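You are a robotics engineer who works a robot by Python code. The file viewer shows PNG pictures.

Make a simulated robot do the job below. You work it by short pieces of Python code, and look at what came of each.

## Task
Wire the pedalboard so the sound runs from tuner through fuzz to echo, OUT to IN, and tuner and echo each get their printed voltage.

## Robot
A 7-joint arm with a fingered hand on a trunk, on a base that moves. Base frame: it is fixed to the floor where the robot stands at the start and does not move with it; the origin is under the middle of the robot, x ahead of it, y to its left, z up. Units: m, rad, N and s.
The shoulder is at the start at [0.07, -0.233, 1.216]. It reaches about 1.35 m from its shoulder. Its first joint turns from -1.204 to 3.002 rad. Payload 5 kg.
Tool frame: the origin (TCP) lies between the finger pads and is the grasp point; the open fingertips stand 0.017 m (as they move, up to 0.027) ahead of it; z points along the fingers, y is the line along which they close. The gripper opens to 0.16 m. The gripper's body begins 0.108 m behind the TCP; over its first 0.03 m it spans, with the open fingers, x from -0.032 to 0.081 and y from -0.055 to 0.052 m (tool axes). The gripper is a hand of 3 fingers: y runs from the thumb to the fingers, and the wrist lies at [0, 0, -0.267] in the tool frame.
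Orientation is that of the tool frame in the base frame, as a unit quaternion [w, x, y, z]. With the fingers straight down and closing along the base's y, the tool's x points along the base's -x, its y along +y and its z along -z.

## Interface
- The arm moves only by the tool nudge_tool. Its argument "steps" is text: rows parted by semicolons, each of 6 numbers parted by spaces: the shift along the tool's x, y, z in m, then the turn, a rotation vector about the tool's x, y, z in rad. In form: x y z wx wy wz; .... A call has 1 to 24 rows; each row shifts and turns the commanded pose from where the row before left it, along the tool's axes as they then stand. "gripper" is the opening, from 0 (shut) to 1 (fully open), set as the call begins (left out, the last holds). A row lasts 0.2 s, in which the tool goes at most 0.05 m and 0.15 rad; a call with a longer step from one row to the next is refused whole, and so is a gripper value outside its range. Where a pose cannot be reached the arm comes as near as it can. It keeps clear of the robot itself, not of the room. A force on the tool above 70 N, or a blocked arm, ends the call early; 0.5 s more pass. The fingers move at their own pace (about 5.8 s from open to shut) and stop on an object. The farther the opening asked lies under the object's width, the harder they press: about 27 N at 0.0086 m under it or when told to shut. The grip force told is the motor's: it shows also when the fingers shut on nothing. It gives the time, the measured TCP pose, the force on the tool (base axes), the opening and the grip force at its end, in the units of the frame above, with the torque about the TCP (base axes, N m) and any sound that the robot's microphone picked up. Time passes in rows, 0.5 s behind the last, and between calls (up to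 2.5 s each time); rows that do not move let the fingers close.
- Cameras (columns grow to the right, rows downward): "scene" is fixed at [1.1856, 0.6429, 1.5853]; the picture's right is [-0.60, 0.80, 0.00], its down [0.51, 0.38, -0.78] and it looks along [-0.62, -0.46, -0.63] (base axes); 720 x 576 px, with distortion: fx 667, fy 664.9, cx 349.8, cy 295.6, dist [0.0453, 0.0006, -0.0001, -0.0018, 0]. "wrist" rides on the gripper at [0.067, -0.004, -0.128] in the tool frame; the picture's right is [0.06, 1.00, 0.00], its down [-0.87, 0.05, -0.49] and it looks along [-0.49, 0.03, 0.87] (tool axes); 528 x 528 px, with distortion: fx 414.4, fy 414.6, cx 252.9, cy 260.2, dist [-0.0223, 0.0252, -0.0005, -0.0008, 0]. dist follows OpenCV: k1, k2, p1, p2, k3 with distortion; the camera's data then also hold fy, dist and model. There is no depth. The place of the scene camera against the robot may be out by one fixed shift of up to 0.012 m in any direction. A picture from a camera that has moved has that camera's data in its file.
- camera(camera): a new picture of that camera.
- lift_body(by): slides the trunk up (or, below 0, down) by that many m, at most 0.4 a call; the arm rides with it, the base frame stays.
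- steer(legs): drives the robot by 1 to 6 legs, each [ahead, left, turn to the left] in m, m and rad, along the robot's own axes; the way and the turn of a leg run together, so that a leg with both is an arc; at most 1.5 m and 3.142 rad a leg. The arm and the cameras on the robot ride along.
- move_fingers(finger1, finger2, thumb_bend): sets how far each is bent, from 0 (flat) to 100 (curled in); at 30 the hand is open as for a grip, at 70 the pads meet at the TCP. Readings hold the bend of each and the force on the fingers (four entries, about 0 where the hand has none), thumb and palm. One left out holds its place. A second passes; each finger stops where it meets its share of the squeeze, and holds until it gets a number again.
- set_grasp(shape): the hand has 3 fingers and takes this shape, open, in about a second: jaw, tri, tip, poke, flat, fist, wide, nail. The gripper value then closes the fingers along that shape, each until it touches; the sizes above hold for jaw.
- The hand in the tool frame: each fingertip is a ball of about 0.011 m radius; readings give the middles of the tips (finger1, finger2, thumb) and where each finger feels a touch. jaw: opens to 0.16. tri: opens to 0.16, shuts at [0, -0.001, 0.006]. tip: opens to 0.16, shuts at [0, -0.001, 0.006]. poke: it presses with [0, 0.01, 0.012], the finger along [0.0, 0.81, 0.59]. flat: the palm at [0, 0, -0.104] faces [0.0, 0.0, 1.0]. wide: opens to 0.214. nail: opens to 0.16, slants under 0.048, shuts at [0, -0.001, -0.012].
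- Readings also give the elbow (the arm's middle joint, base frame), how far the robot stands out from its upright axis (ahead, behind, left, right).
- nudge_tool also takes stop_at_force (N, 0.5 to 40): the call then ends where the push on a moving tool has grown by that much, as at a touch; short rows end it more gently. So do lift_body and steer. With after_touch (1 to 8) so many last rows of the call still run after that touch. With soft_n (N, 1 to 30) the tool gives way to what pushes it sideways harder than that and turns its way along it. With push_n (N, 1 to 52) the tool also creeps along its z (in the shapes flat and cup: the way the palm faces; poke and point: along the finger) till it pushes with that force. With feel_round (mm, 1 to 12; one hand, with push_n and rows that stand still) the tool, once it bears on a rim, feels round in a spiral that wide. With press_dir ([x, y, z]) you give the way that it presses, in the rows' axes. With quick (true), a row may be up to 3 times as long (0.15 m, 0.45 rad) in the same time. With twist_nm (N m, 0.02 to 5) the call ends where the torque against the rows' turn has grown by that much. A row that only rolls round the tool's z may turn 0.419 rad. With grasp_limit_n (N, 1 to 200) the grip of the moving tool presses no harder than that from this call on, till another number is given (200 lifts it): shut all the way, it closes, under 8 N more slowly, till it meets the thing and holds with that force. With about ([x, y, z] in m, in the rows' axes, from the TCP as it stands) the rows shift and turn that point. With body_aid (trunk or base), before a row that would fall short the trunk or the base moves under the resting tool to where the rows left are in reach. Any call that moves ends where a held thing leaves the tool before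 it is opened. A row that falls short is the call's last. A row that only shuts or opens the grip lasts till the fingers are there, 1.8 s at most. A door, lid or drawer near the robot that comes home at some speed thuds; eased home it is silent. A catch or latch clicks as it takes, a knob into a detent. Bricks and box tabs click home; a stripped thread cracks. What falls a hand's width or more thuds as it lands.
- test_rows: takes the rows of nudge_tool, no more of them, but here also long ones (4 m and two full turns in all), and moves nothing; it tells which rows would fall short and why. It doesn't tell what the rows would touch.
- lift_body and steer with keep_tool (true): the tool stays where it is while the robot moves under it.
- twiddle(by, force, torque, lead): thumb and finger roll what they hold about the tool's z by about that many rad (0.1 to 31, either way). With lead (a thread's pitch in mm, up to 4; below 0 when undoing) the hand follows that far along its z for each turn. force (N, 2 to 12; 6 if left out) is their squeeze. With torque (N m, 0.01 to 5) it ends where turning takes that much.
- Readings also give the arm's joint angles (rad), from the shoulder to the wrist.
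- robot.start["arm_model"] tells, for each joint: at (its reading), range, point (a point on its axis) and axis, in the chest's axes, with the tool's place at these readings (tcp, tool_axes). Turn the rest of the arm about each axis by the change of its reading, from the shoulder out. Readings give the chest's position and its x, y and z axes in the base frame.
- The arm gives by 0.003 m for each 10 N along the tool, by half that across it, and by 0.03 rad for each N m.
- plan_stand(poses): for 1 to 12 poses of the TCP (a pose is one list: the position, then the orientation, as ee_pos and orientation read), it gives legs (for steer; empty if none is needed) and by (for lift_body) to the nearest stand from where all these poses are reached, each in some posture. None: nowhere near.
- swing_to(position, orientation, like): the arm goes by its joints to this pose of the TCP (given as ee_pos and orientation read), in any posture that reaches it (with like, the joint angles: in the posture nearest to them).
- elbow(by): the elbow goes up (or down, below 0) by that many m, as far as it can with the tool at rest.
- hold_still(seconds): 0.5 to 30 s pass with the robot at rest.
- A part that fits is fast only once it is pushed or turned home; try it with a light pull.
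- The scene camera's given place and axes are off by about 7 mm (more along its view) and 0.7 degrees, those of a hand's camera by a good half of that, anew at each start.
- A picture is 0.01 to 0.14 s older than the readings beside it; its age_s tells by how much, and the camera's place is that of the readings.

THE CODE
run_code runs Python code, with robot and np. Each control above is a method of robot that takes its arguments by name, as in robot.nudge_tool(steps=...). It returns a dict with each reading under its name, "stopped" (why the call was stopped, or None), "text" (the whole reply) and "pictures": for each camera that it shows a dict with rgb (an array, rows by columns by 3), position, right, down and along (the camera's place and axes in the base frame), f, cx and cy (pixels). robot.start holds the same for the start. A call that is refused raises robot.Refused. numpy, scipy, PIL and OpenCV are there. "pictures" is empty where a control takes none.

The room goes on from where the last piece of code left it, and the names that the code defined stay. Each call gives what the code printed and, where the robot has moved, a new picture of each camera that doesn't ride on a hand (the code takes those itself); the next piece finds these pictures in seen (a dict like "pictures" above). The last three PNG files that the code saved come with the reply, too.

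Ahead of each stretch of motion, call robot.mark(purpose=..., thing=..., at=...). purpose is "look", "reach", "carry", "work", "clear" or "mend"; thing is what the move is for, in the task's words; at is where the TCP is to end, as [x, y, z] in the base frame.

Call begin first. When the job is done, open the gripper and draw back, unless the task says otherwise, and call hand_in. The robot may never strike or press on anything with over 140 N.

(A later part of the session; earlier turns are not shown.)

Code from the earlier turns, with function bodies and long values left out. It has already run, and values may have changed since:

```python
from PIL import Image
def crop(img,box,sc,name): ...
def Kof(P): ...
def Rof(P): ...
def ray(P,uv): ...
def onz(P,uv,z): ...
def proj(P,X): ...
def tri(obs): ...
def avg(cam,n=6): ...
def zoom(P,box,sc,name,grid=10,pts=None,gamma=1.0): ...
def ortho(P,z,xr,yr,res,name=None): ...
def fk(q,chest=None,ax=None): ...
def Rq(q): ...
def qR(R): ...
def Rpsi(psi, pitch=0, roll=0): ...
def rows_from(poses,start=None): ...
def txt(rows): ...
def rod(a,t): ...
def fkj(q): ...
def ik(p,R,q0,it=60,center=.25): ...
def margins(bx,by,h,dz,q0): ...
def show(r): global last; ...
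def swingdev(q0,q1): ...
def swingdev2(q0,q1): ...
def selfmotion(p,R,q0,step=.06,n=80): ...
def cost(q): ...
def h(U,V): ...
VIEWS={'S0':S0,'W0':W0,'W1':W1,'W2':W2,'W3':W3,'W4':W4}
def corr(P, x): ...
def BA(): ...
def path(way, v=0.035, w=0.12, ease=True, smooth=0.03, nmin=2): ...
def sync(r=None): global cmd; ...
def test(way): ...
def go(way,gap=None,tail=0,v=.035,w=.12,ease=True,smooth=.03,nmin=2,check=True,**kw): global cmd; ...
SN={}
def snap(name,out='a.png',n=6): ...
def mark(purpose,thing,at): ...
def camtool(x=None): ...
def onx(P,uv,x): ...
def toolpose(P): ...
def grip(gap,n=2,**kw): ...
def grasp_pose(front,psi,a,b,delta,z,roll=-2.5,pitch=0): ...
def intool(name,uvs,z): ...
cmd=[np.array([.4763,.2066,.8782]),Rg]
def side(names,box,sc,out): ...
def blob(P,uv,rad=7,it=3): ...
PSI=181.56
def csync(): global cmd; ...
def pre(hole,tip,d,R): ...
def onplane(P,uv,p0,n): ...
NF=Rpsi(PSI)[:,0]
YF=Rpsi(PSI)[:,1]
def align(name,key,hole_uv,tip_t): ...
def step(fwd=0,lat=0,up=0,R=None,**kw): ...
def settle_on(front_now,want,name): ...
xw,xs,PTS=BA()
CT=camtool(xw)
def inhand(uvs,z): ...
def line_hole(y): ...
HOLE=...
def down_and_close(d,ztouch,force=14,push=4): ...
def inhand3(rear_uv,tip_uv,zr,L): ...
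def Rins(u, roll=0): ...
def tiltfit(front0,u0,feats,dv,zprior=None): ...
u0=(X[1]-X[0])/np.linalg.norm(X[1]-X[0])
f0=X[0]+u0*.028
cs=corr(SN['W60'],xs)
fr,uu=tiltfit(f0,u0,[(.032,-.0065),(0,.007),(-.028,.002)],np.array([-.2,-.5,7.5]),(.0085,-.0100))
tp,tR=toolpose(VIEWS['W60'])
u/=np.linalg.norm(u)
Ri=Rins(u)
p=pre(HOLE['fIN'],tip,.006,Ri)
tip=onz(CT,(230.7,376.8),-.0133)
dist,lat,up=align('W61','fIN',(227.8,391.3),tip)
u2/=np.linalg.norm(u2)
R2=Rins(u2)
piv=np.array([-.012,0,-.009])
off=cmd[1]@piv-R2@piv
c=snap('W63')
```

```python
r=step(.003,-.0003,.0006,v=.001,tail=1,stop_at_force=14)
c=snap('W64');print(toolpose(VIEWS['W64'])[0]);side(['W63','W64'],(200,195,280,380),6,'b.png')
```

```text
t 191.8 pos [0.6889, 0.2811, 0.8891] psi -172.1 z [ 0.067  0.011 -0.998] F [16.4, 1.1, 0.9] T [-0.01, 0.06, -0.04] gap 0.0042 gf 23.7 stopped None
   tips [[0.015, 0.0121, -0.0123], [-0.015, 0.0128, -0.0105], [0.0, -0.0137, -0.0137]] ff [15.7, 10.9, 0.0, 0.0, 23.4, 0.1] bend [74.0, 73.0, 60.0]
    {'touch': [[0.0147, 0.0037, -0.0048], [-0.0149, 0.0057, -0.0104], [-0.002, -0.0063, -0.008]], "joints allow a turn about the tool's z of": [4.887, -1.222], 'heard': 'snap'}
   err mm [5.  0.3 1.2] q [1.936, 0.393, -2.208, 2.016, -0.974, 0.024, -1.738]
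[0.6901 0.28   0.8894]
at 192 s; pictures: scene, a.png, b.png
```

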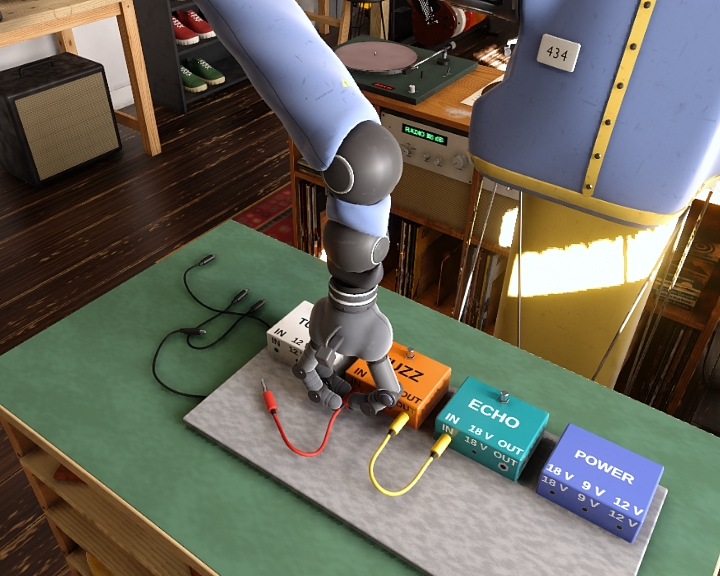

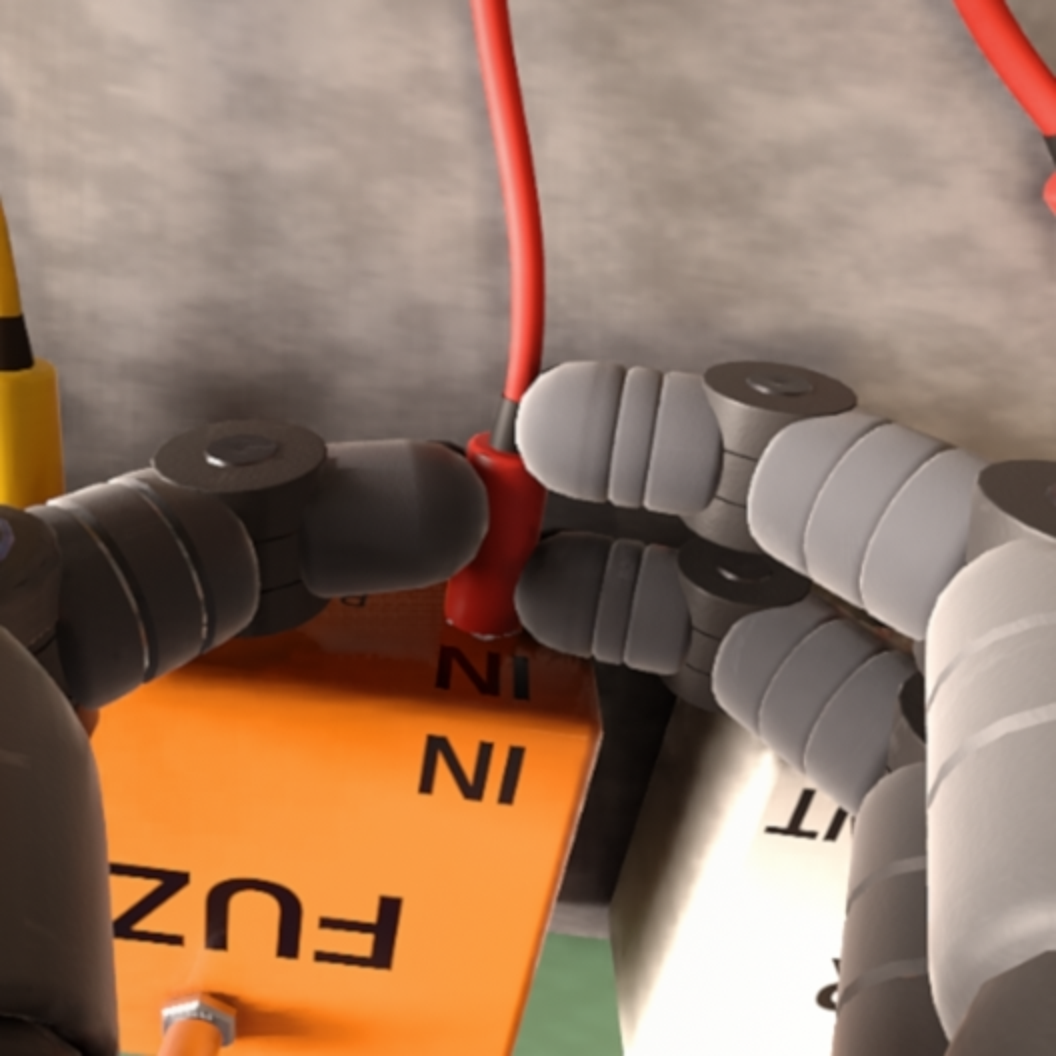

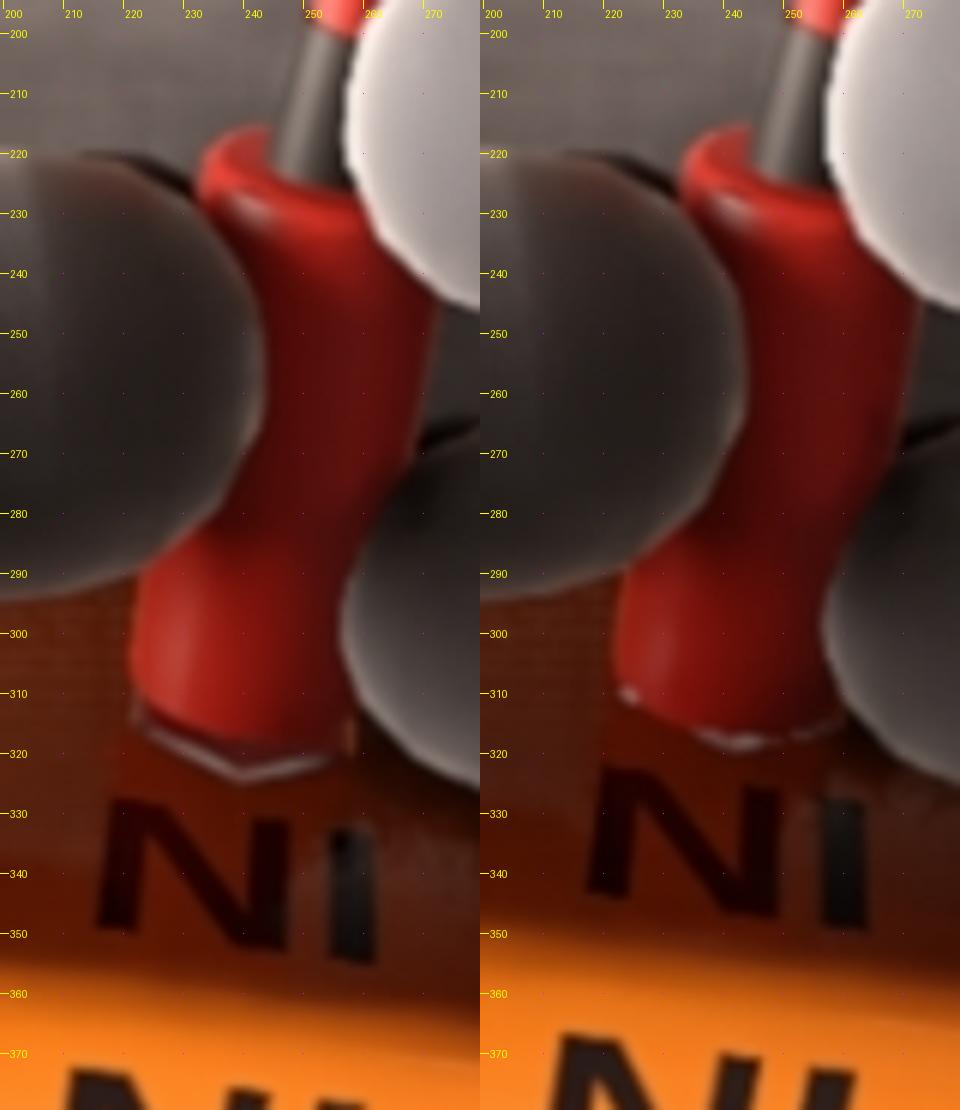

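```python
r=step(-.0072,0,0,v=.0018,tail=2)
c=snap('W65',None);side(['W64','W65'],(205,280,285,360),7,'b.png')
cs=corr(SN['W65'],xs);A,B=onz(cs,(262,379),.883),onz(cs,(272.3,407.5),.883);ps=np.degrees(np.arctan2(*(A-B)[1::-1]))%360;print(A,B,ps)
mark('clear','red patch lead',[.70,.28,.915])
r=grip(.018,n=1,grasp_limit_n=14)
pg,Rg=grasp_pose(B,ps,-.007,0,6,.8735,roll=-.5)
mark('reach','red patch lead',pg)
r=go([(cmd[0]+[.008,0,.027],Rpsi(192)),(pg+[0,0,.03],Rg)],v=.018,w=.1,smooth=.04)
c=snap('W66')
```

```text
t 193.3 pos [0.6893, 0.281, 0.889] psi -172.0 z [ 0.065  0.011 -0.998] F [-2.4, 0.7, 1.7] T [0.01, -0.05, -0.06] gap 0.0042 gf 23.6 stopped None
   tips [[0.015, 0.0121, -0.0123], [-0.015, 0.0128, -0.0105], [0.0, -0.0137, -0.0137]] ff [14.8, 10.1, 0.1, 0.0, 24.5, 0.0] bend [74.0, 73.0, 60.0]
    {'mean force': [-1.87, 1.07, 2.17], 'touch': [[0.0138, 0.0043, -0.0049], [-0.0154, 0.0066, -0.01], [-0.0018, -0.0064, -0.0083]], "joints allow a turn about the tool's z of": [4.887, -1.222]}
   err mm [-1.8  0.   1.1] q [1.934, 0.391, -2.21, 2.007, -0.974, 0.03, -1.745]
[0.721  0.1518 0.883 ] [0.753 0.2   0.883] 236.38297795599505
t 194.4 pos [0.6909, 0.281, 0.8865] psi -171.9 z [ 0.064  0.009 -0.998] F [0.7, 1.0, 0.1] T [0.0, 0.01, -0.02] gap 0.0181 gf 0.1 stopped None
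   tips [[0.0152, 0.0197, -0.0126], [-0.0148, 0.0196, -0.0121], [0.0002, -0.0205, -0.0131]] ff [0.0, 0.0, 0.0, 0.0, 0.0, 0.0] bend [71.0, 71.0, 56.0]
    {'mean force': [-1.36, 0.19, 1.29], "joints allow a turn about the tool's z of": [4.887, -1.222]}
t 197.3 pos [0.7495, 0.1946, 0.9011] psi -117.4 z [ 0.006 -0.006 -1.   ] F [-0.3, -0.6, 0.3] T [0.0, 0.0, 0.01] gap 0.018 gf 0.1 stopped None
   tips [[0.0144, 0.0191, -0.0116], [-0.0151, 0.0186, -0.0117], [0.0002, -0.0205, -0.0131]] ff [0.0, 0.0, 0.1, 0.0, 0.0, 0.1] bend [71.0, 71.0, 56.0]
    {"joints allow a turn about the tool's z of": [5.934, -0.175]}
   err mm [ 0.4  0.4 -2.4] q [1.997, 0.461, -2.318, 1.88, -0.941, 0.188, -2.896]
at 197 s; pictures: scene, b.png, a.png
```

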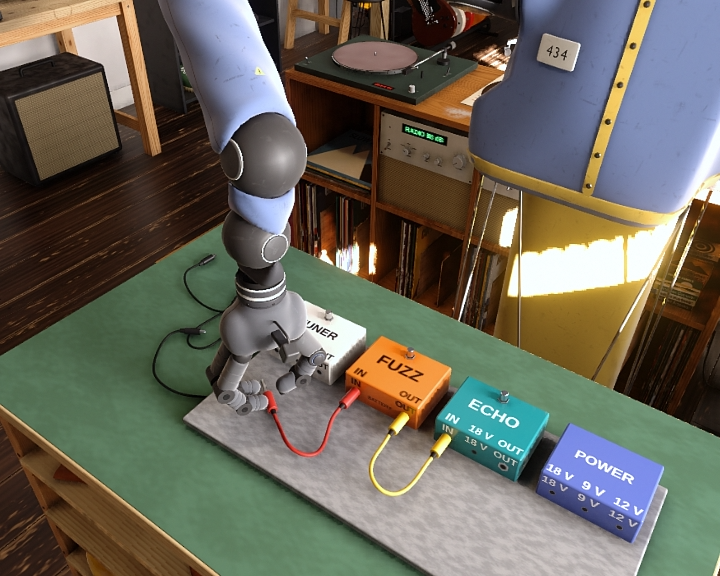

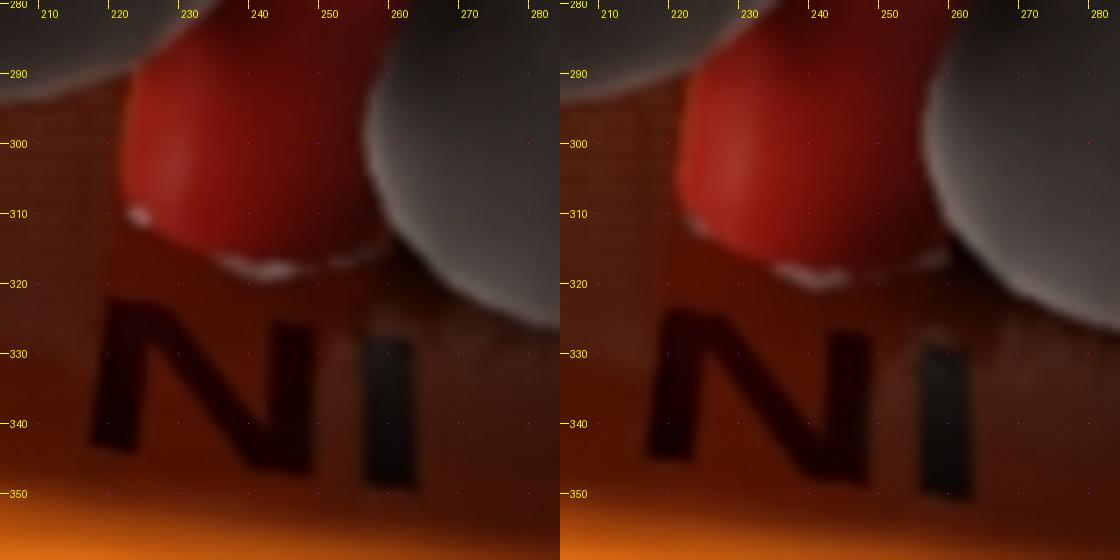

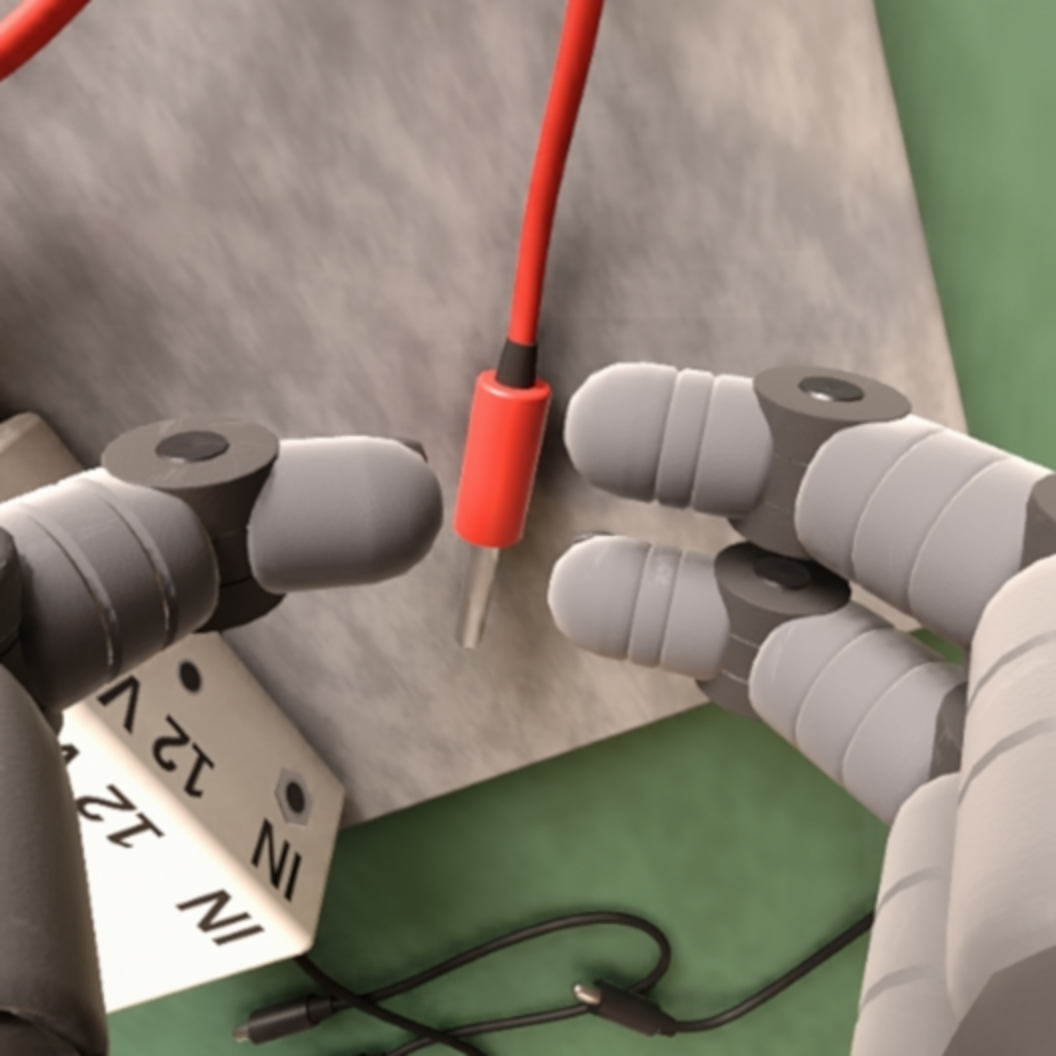

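```python
import inspect
print(cmd)
P=snap('W67')
```

```text
[array([0.7491, 0.1942, 0.9035]), array([[ 0.4636,  0.886 ,  0.0077],
       [ 0.8861, -0.4635, -0.004 ],
       [-0.    ,  0.0087, -1.    ]])]
at 197 s; pictures: a.png
```

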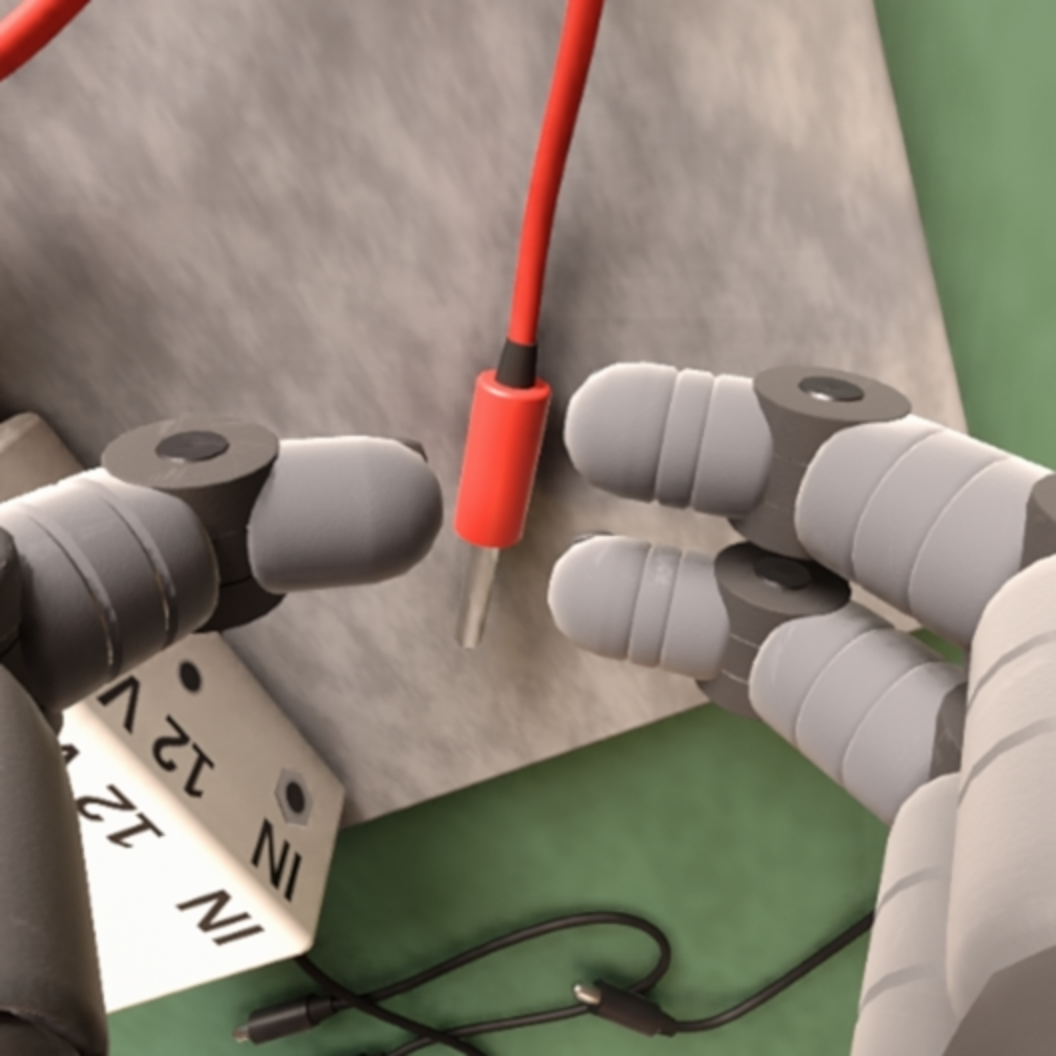

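```python
X=intool('W67',[h(469,643),h(489,533),h(513,386)],.883)
print(pg, Rg)
hd=np.degrees(np.arctan2(*(X[0]-X[2])[[1,0]]))%360
p2,R2=grasp_pose(X[1],hd,.0248,-.0005,7,.874,roll=-.5)
print(hd,p2)
Image.fromarray(SN['W67']['rgb']).resize((1440,1152),Image.BICUBIC).save('b.png')
```

```text
[0.7235 0.1515 0.883 ] [-50.4  -4.4  19.2]
[0.7394 0.1754 0.883 ] [-21.9  -1.3  19.2]
[0.7567 0.2022 0.883 ] [ 9.9  1.7 19.1]
heading 236.8 len [28.6 31.9]
[0.7491 0.1942 0.8735] [[ 0.4636  0.886   0.0077]
 [ 0.8861 -0.4635 -0.004 ]
 [ 0.      0.0087 -1.    ]]
236.80539947661592 [0.7526 0.1964 0.874 ]
at 197 s; pictures: b.png
```

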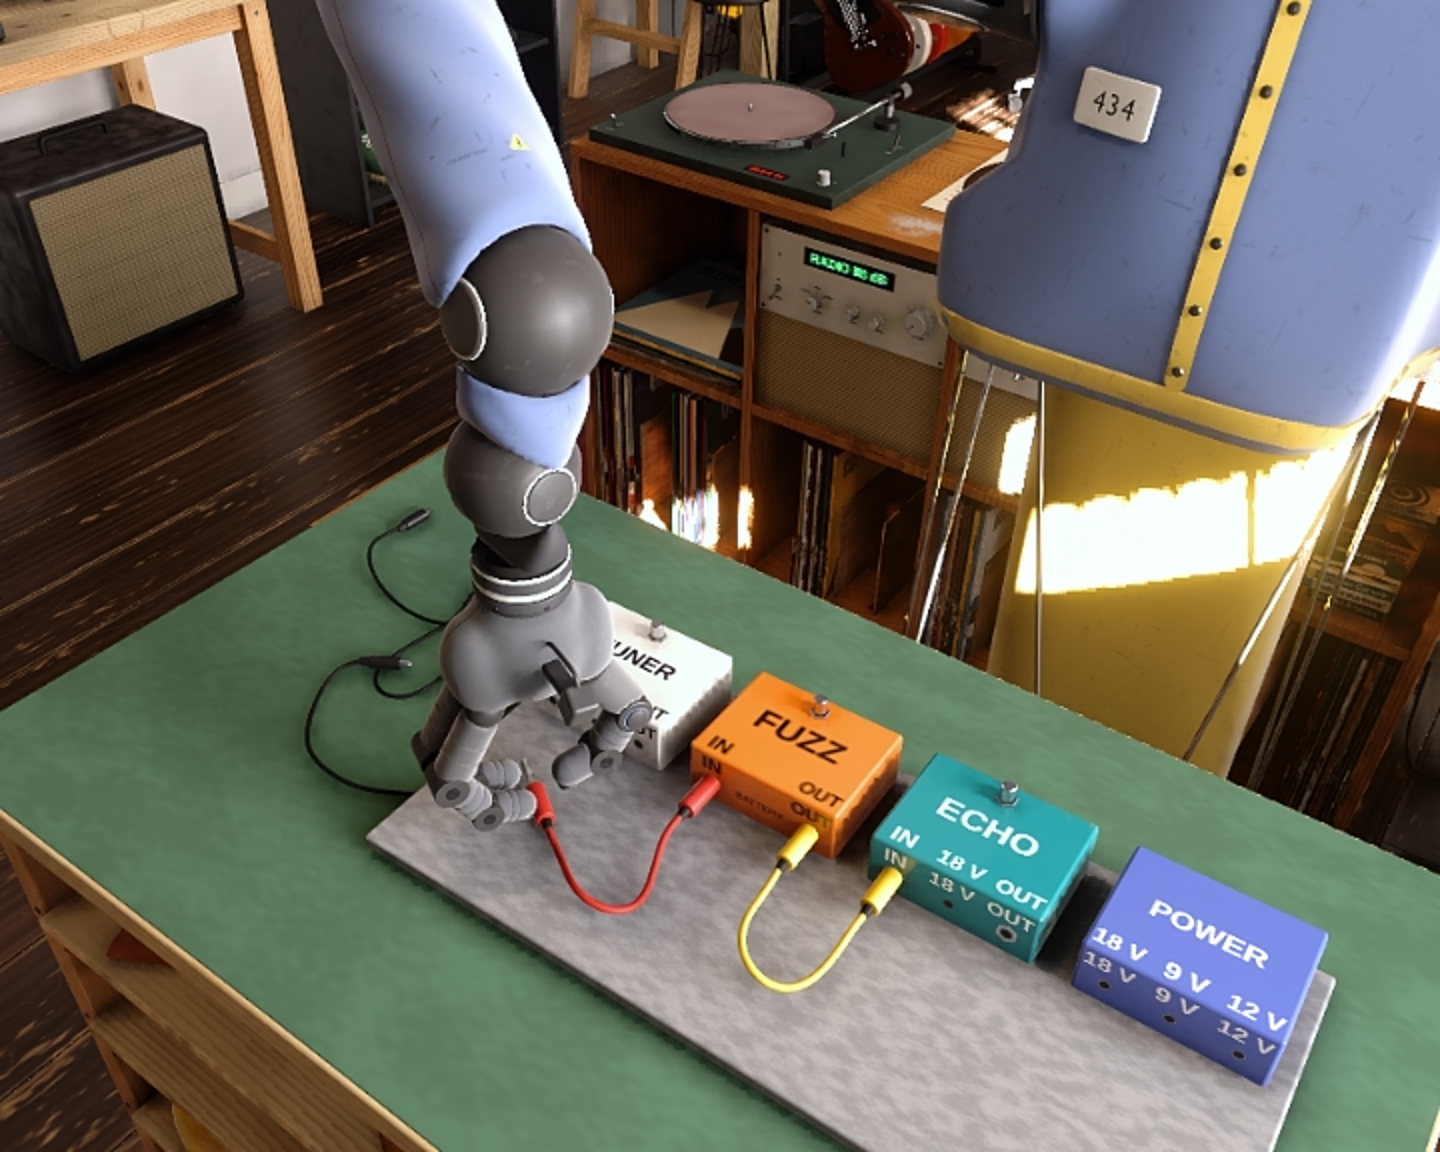

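```python
p2,R2=grasp_pose(X[1],hd,.0248,-.0005,6.5,.874,roll=-.5)
mark('reach','red patch lead plug',p2)
go([(p2+[0,0,.008],R2)],v=.012,tail=1)
c=snap('W68')
```

```text
t 198.5 pos [0.7521, 0.1959, 0.8795] psi -116.7 z [ 0.004 -0.002 -1.   ] F [-0.1, -0.3, 0.7] T [0.0, -0.02, -0.03] gap 0.018 gf 0.0 stopped None
   tips [[0.0144, 0.0191, -0.0116], [-0.0151, 0.0186, -0.0117], [0.0002, -0.0205, -0.0131]] ff [0.0, 0.0, 0.0, 0.1, 0.0, 0.0] bend [71.0, 71.0, 56.0]
    {"joints allow a turn about the tool's z of": [6.109, -0.175]}
   err mm [-0.5 -0.5 -2.5] q [1.969, 0.449, -2.335, 1.862, -0.913, 0.169, -2.913]
at 198 s; pictures: scene, a.png
```

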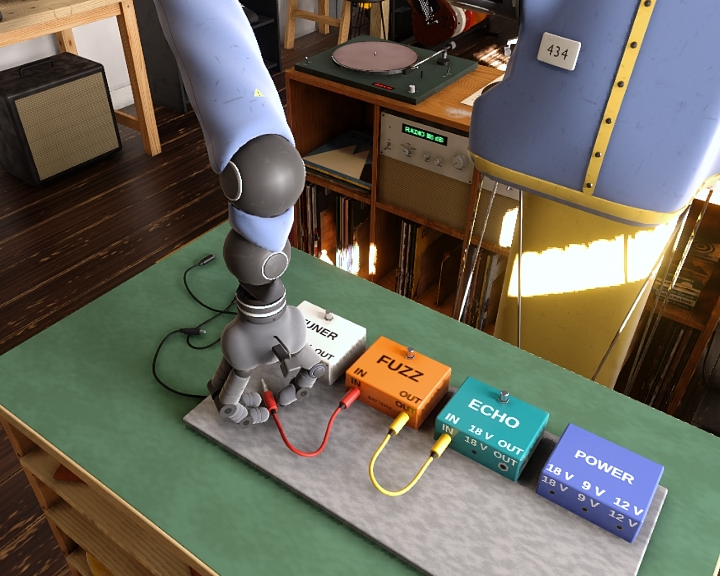

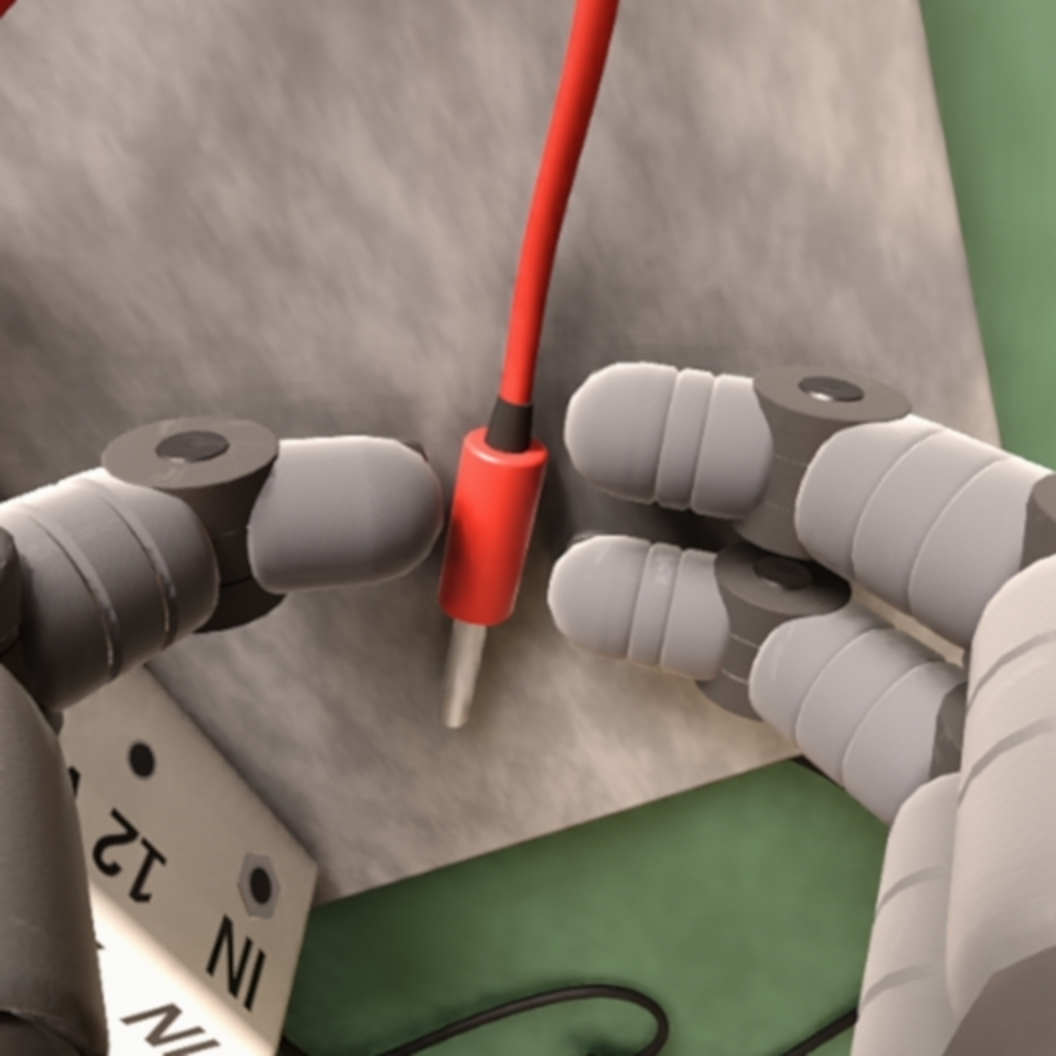

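```python
X=intool('W68',[h(454,724),h(477,608),h(505,448)],.883)
d=settle_on(X[1],[-.0253,-.003],'W68');print(d)
if np.linalg.norm(d)<.003:
    down_and_close(d,.874,force=14,push=4)
    c=snap('W69')
```

```text
[0.7229 0.1511 0.883 ] [-53.5  -6.3  -3. ]
[0.7389 0.1751 0.883 ] [-24.8  -2.8  -3. ]
[0.7563 0.2024 0.883 ] [ 7.4  0.6 -3. ]
heading 236.9 len [28.9 32.4]
[0.0004 0.0003 0.    ]
t 200.1 pos [0.7524, 0.1963, 0.8753] psi -116.7 z [ 0.006 -0.001 -1.   ] F [0.2, -0.9, 0.8] T [0.03, -0.01, 0.01] gap 0.018 gf 0.0 stopped stopped in row 5: the force on the tool changed by as much as was asked; the commanded pose now lies on the row's line, as far along as the tool got
   tips [[0.0144, 0.0191, -0.0116], [-0.0141, 0.0203, -0.012], [0.0002, -0.0205, -0.0131]] ff [0.0, 0.0, 0.0, 0.1, 0.4, 0.0] bend [71.0, 71.0, 56.0]
    {'touch': [None, None, [-0.0003, -0.0204, -0.0005]], "joints allow a turn about the tool's z of": [6.109, -0.175], 'stopped in row 5': "the force on the tool changed by as much as was asked; the commanded pose now lies on the row's line, as far along as the tool got"}
t 201.8 pos [0.7531, 0.1968, 0.8739] psi -116.6 z [ 0.006 -0.001 -1.   ] F [1.0, 0.0, 4.7] T [-0.04, -0.06, 0.03] gap 0.0073 gf 13.7 stopped None
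   tips [[0.015, 0.0123, -0.0114], [-0.0152, 0.0134, -0.0117], [0.0005, -0.0167, -0.0144]] ff [4.7, 7.4, 0.0, 0.0, 11.5, 0.0] bend [74.0, 73.0, 59.0]
    {'mean force': [0.96, -0.24, 3.73], 'touch': [[0.0139, 0.0051, -0.0085], [-0.0148, 0.0076, -0.0079], [-0.0013, -0.0073, -0.0113]], "joints allow a turn about the tool's z of": [6.109, -0.175]}
at 203 s; pictures: scene, a.png
```

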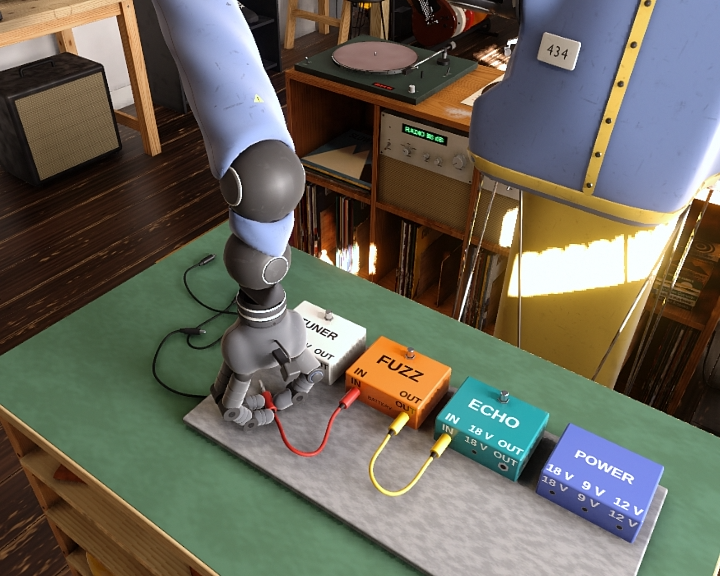

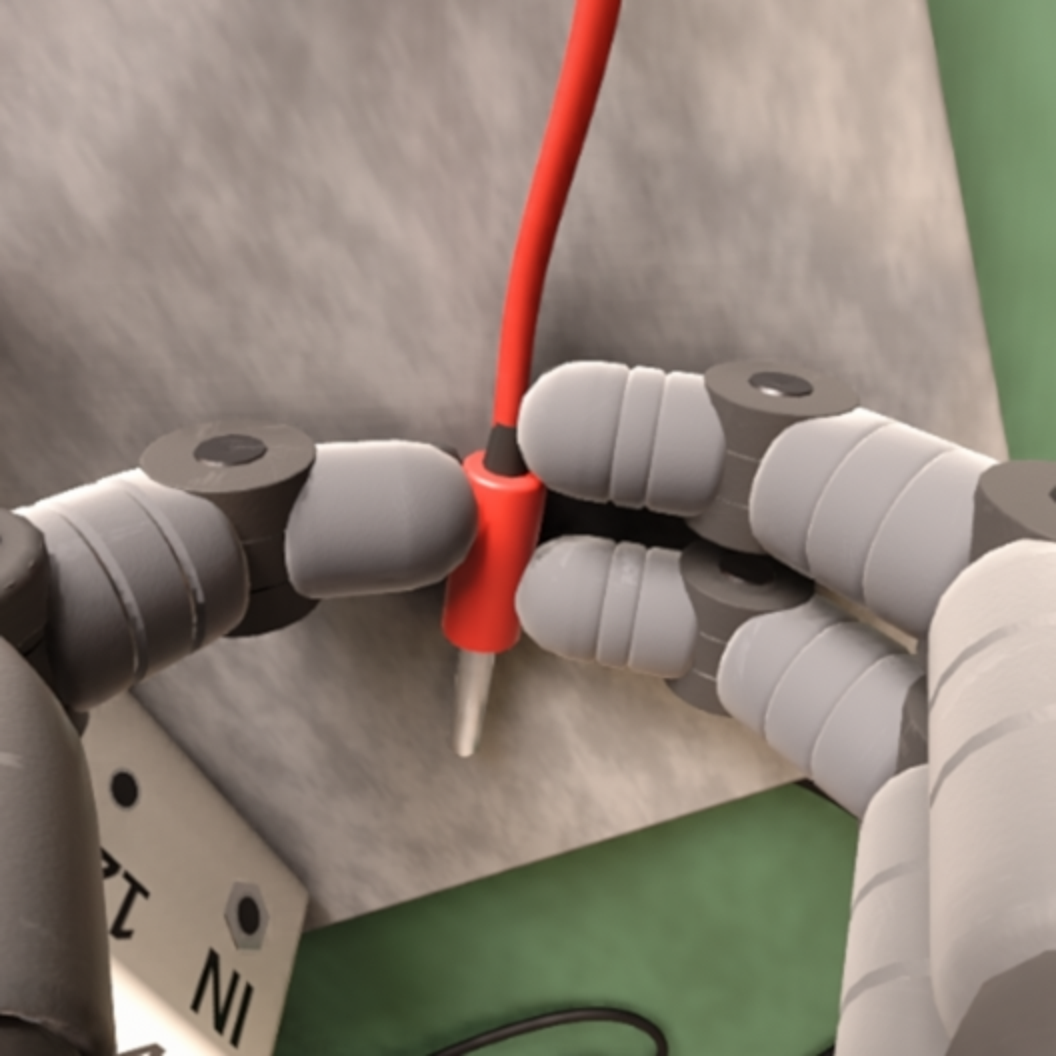

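```python
Xh,de=inhand([h(465,753),h(481,636),h(503,474)],-.0092)
tip=Xh[0];Ri=Rpsi(PSI+de);pp=pre(HOLE['tOUT'],tip,.005,Ri);print(pp)
mark('carry','red patch lead plug to tuner OUT',pp)
go([(cmd[0]+[0,0,.012],cmd[1]),(pp+[.012,0,.004],Ri),(pp+[0,0,.002],Ri)],v=.008,w=.11,tail=1)
c=snap('W70')
```

```text
[[-55.0, -3.7, -9.2], [-26.4, -1.8, -9.2], [5.7, 0.4, -9.2]] len [28.7 32.2] delta 3.9
[0.7284 0.2165 0.8843]
t 206.3 pos [0.7289, 0.2176, 0.8839] psi -174.0 z [ 0.  0. -1.] F [-1.0, -0.3, -0.3] T [-0.01, -0.03, 0.0] gap 0.0068 gf 14.0 stopped None
   tips [[0.015, 0.0123, -0.0114], [-0.0152, 0.0134, -0.0117], [0.0005, -0.0167, -0.0144]] ff [3.4, 5.7, 0.0, 0.0, 10.5, 0.0] bend [74.0, 73.0, 59.0]
    {'touch': [[0.0142, 0.0039, -0.0095], [-0.0148, 0.0045, -0.0105], [-0.0012, -0.0071, -0.0112]], "joints allow a turn about the tool's z of": [4.887, -1.222]}
   err mm [ 0.5  1.1 -2.4] q [1.892, 0.489, -2.185, 1.901, -1.044, 0.113, -1.89]
at 207 s; pictures: scene, a.png
```

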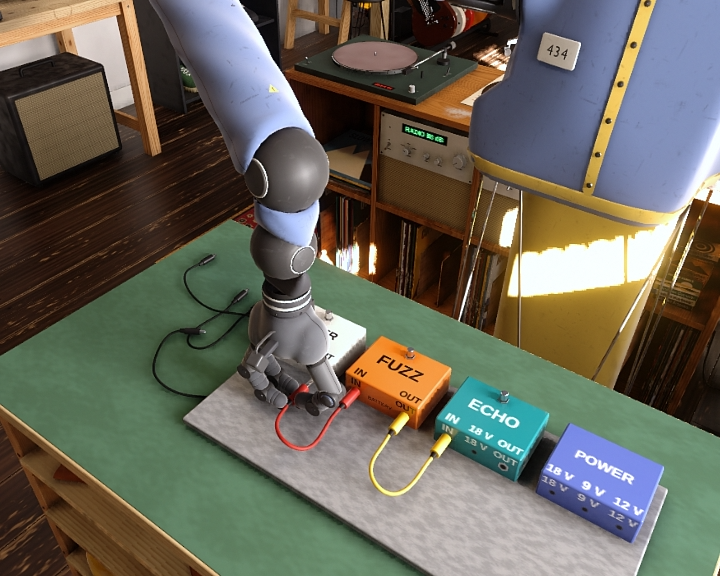

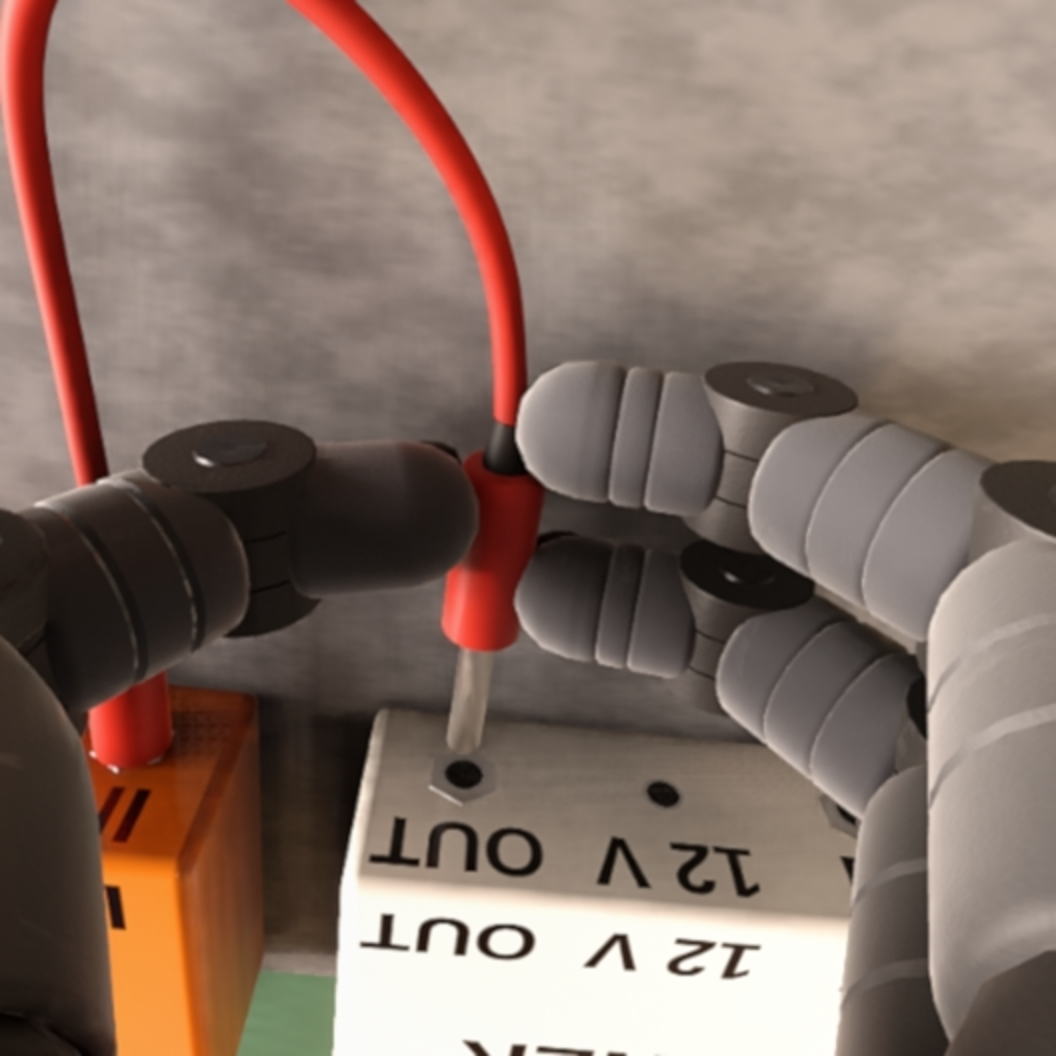

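```python
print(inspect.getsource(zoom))
zoom(VIEWS['W70'],(190,300,290,410),10,'b.png',10,0.7)
zoom(VIEWS['W70'],(200,200,300,340),8,'c.png',10,0.6)
```

```text
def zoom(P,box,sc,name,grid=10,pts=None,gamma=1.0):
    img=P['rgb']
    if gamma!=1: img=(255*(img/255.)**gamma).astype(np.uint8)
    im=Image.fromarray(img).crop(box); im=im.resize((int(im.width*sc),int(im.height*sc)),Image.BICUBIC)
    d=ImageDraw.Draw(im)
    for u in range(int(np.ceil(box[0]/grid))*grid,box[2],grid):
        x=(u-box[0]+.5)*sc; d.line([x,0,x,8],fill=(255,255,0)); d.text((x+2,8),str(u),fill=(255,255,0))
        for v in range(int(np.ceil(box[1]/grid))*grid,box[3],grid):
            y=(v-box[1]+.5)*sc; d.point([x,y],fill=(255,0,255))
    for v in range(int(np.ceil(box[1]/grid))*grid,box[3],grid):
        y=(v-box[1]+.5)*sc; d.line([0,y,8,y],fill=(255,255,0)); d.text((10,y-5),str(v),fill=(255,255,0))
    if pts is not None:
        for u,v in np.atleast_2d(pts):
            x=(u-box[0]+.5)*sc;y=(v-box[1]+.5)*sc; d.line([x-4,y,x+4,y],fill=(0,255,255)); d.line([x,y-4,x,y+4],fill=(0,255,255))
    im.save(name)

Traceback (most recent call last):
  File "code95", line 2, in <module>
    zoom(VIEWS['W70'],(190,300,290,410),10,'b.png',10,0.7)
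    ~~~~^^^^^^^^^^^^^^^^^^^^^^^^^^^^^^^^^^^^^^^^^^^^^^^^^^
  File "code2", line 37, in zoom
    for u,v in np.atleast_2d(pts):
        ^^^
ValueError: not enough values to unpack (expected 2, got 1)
at 207 s; pictures: none, as the robot has not moved
```

```python
zoom(VIEWS['W70'],(190,300,290,410),10,'b.png',10,gamma=0.7)
zoom(VIEWS['W70'],(200,200,300,340),8,'c.png',10,gamma=0.6)
```

```text
at 207 s; pictures: b.png, c.png
```

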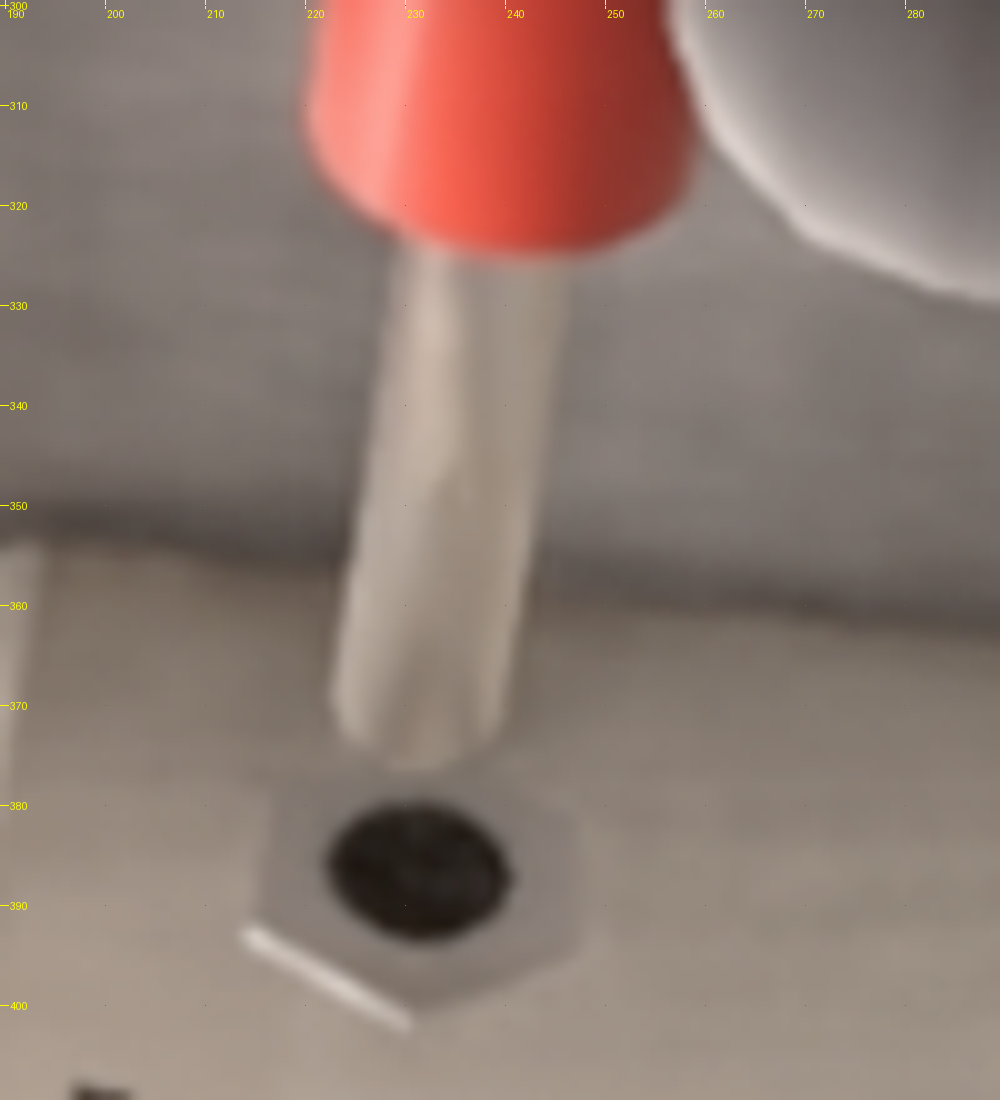

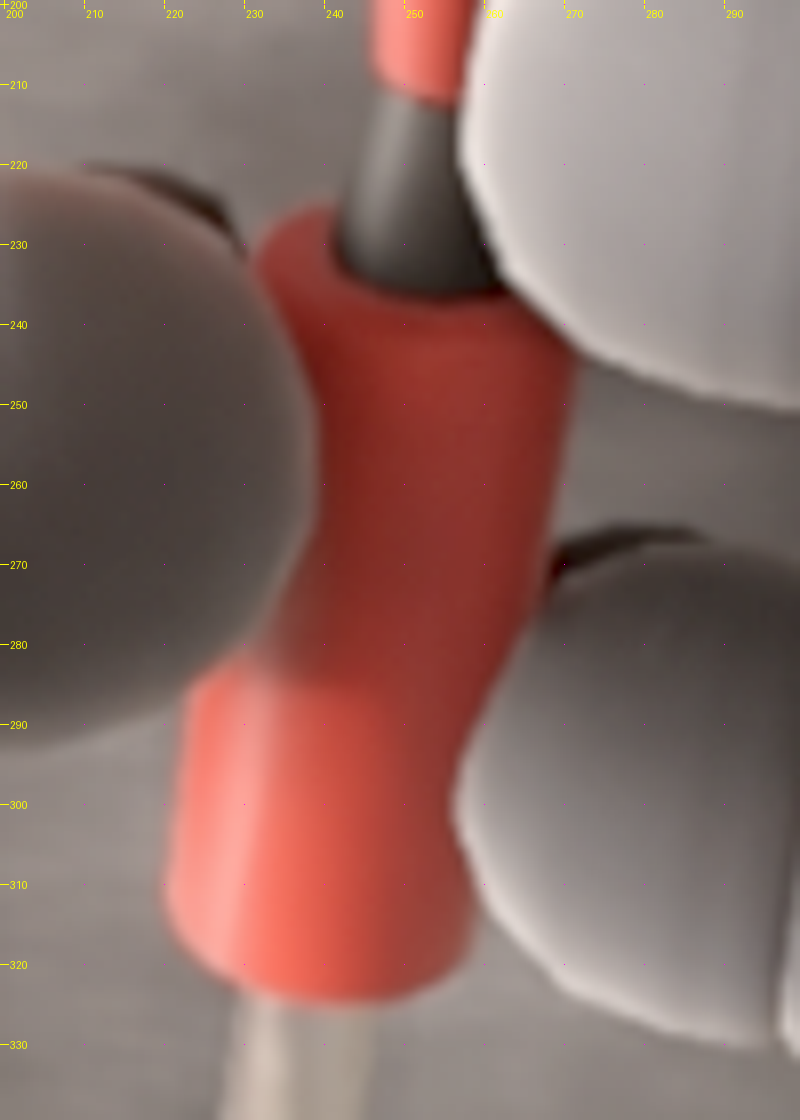

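```python
Xh,de=inhand([(230.3,375),(239.5,317.5),(251.5,236.5)],-.0092);tip=Xh[0]
al=align('W70','tOUT',(231.3,386.7),tip)
print(onplane(corr(VIEWS['W70'],xw),h(662,794),HOLE['tP'],NF),HOLE['tP'],HOLE['tOUT'])
```

```text
[[-54.4, -4.5, -9.2], [-26.3, -2.1, -9.2], [5.8, 0.4, -9.2]] len [28.2 32.2] delta 4.7
hole [0.6682 0.2153 0.8938] tip [0.674  0.2165 0.8934] dist 5.8 lateral(tool y) 1.07 up 0.40 tcp-cmd [ 0.3  1.  -2.1]
[0.6693 0.1754 0.894 ] [0.6693 0.1752 0.8935] [0.6682 0.2149 0.8935]
at 207 s; pictures: none, as the robot has not moved
```

```python
mark('work','red patch lead plug into tuner OUT',cmd[0]-NF*.034)
p1=cmd[0]-NF*.003+YF*.0011+[0,0,.0004]
r=go([(p1,cmd[1]),(p1-NF*.009,cmd[1])],v=.002,ease=False,check=False,smooth=0,stop_at_force=3.5)
c=snap('W71')
```

```text
t 208.4 pos [0.7163, 0.2172, 0.8849] psi -174.6 z [-0.002 -0.002 -1.   ] F [0.1, -1.0, 0.1] T [0.02, 0.05, 0.03] gap 0.0067 gf 14.1 stopped None
   tips [[0.015, 0.0123, -0.0114], [-0.0152, 0.0134, -0.0117], [0.0005, -0.0167, -0.0144]] ff [3.1, 5.9, 0.0, 0.1, 10.9, 0.0] bend [74.0, 73.0, 59.0]
    {'touch': [[0.0136, 0.0034, -0.0101], [-0.0148, 0.0053, -0.0101], [-0.0012, -0.0068, -0.0107]], "joints allow a turn about the tool's z of": [4.887, -1.222]}
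   err mm [-0.1  2.1 -1.8] q [1.894, 0.499, -2.182, 1.932, -1.049, 0.103, -1.866]
at 208 s; pictures: scene, a.png
```

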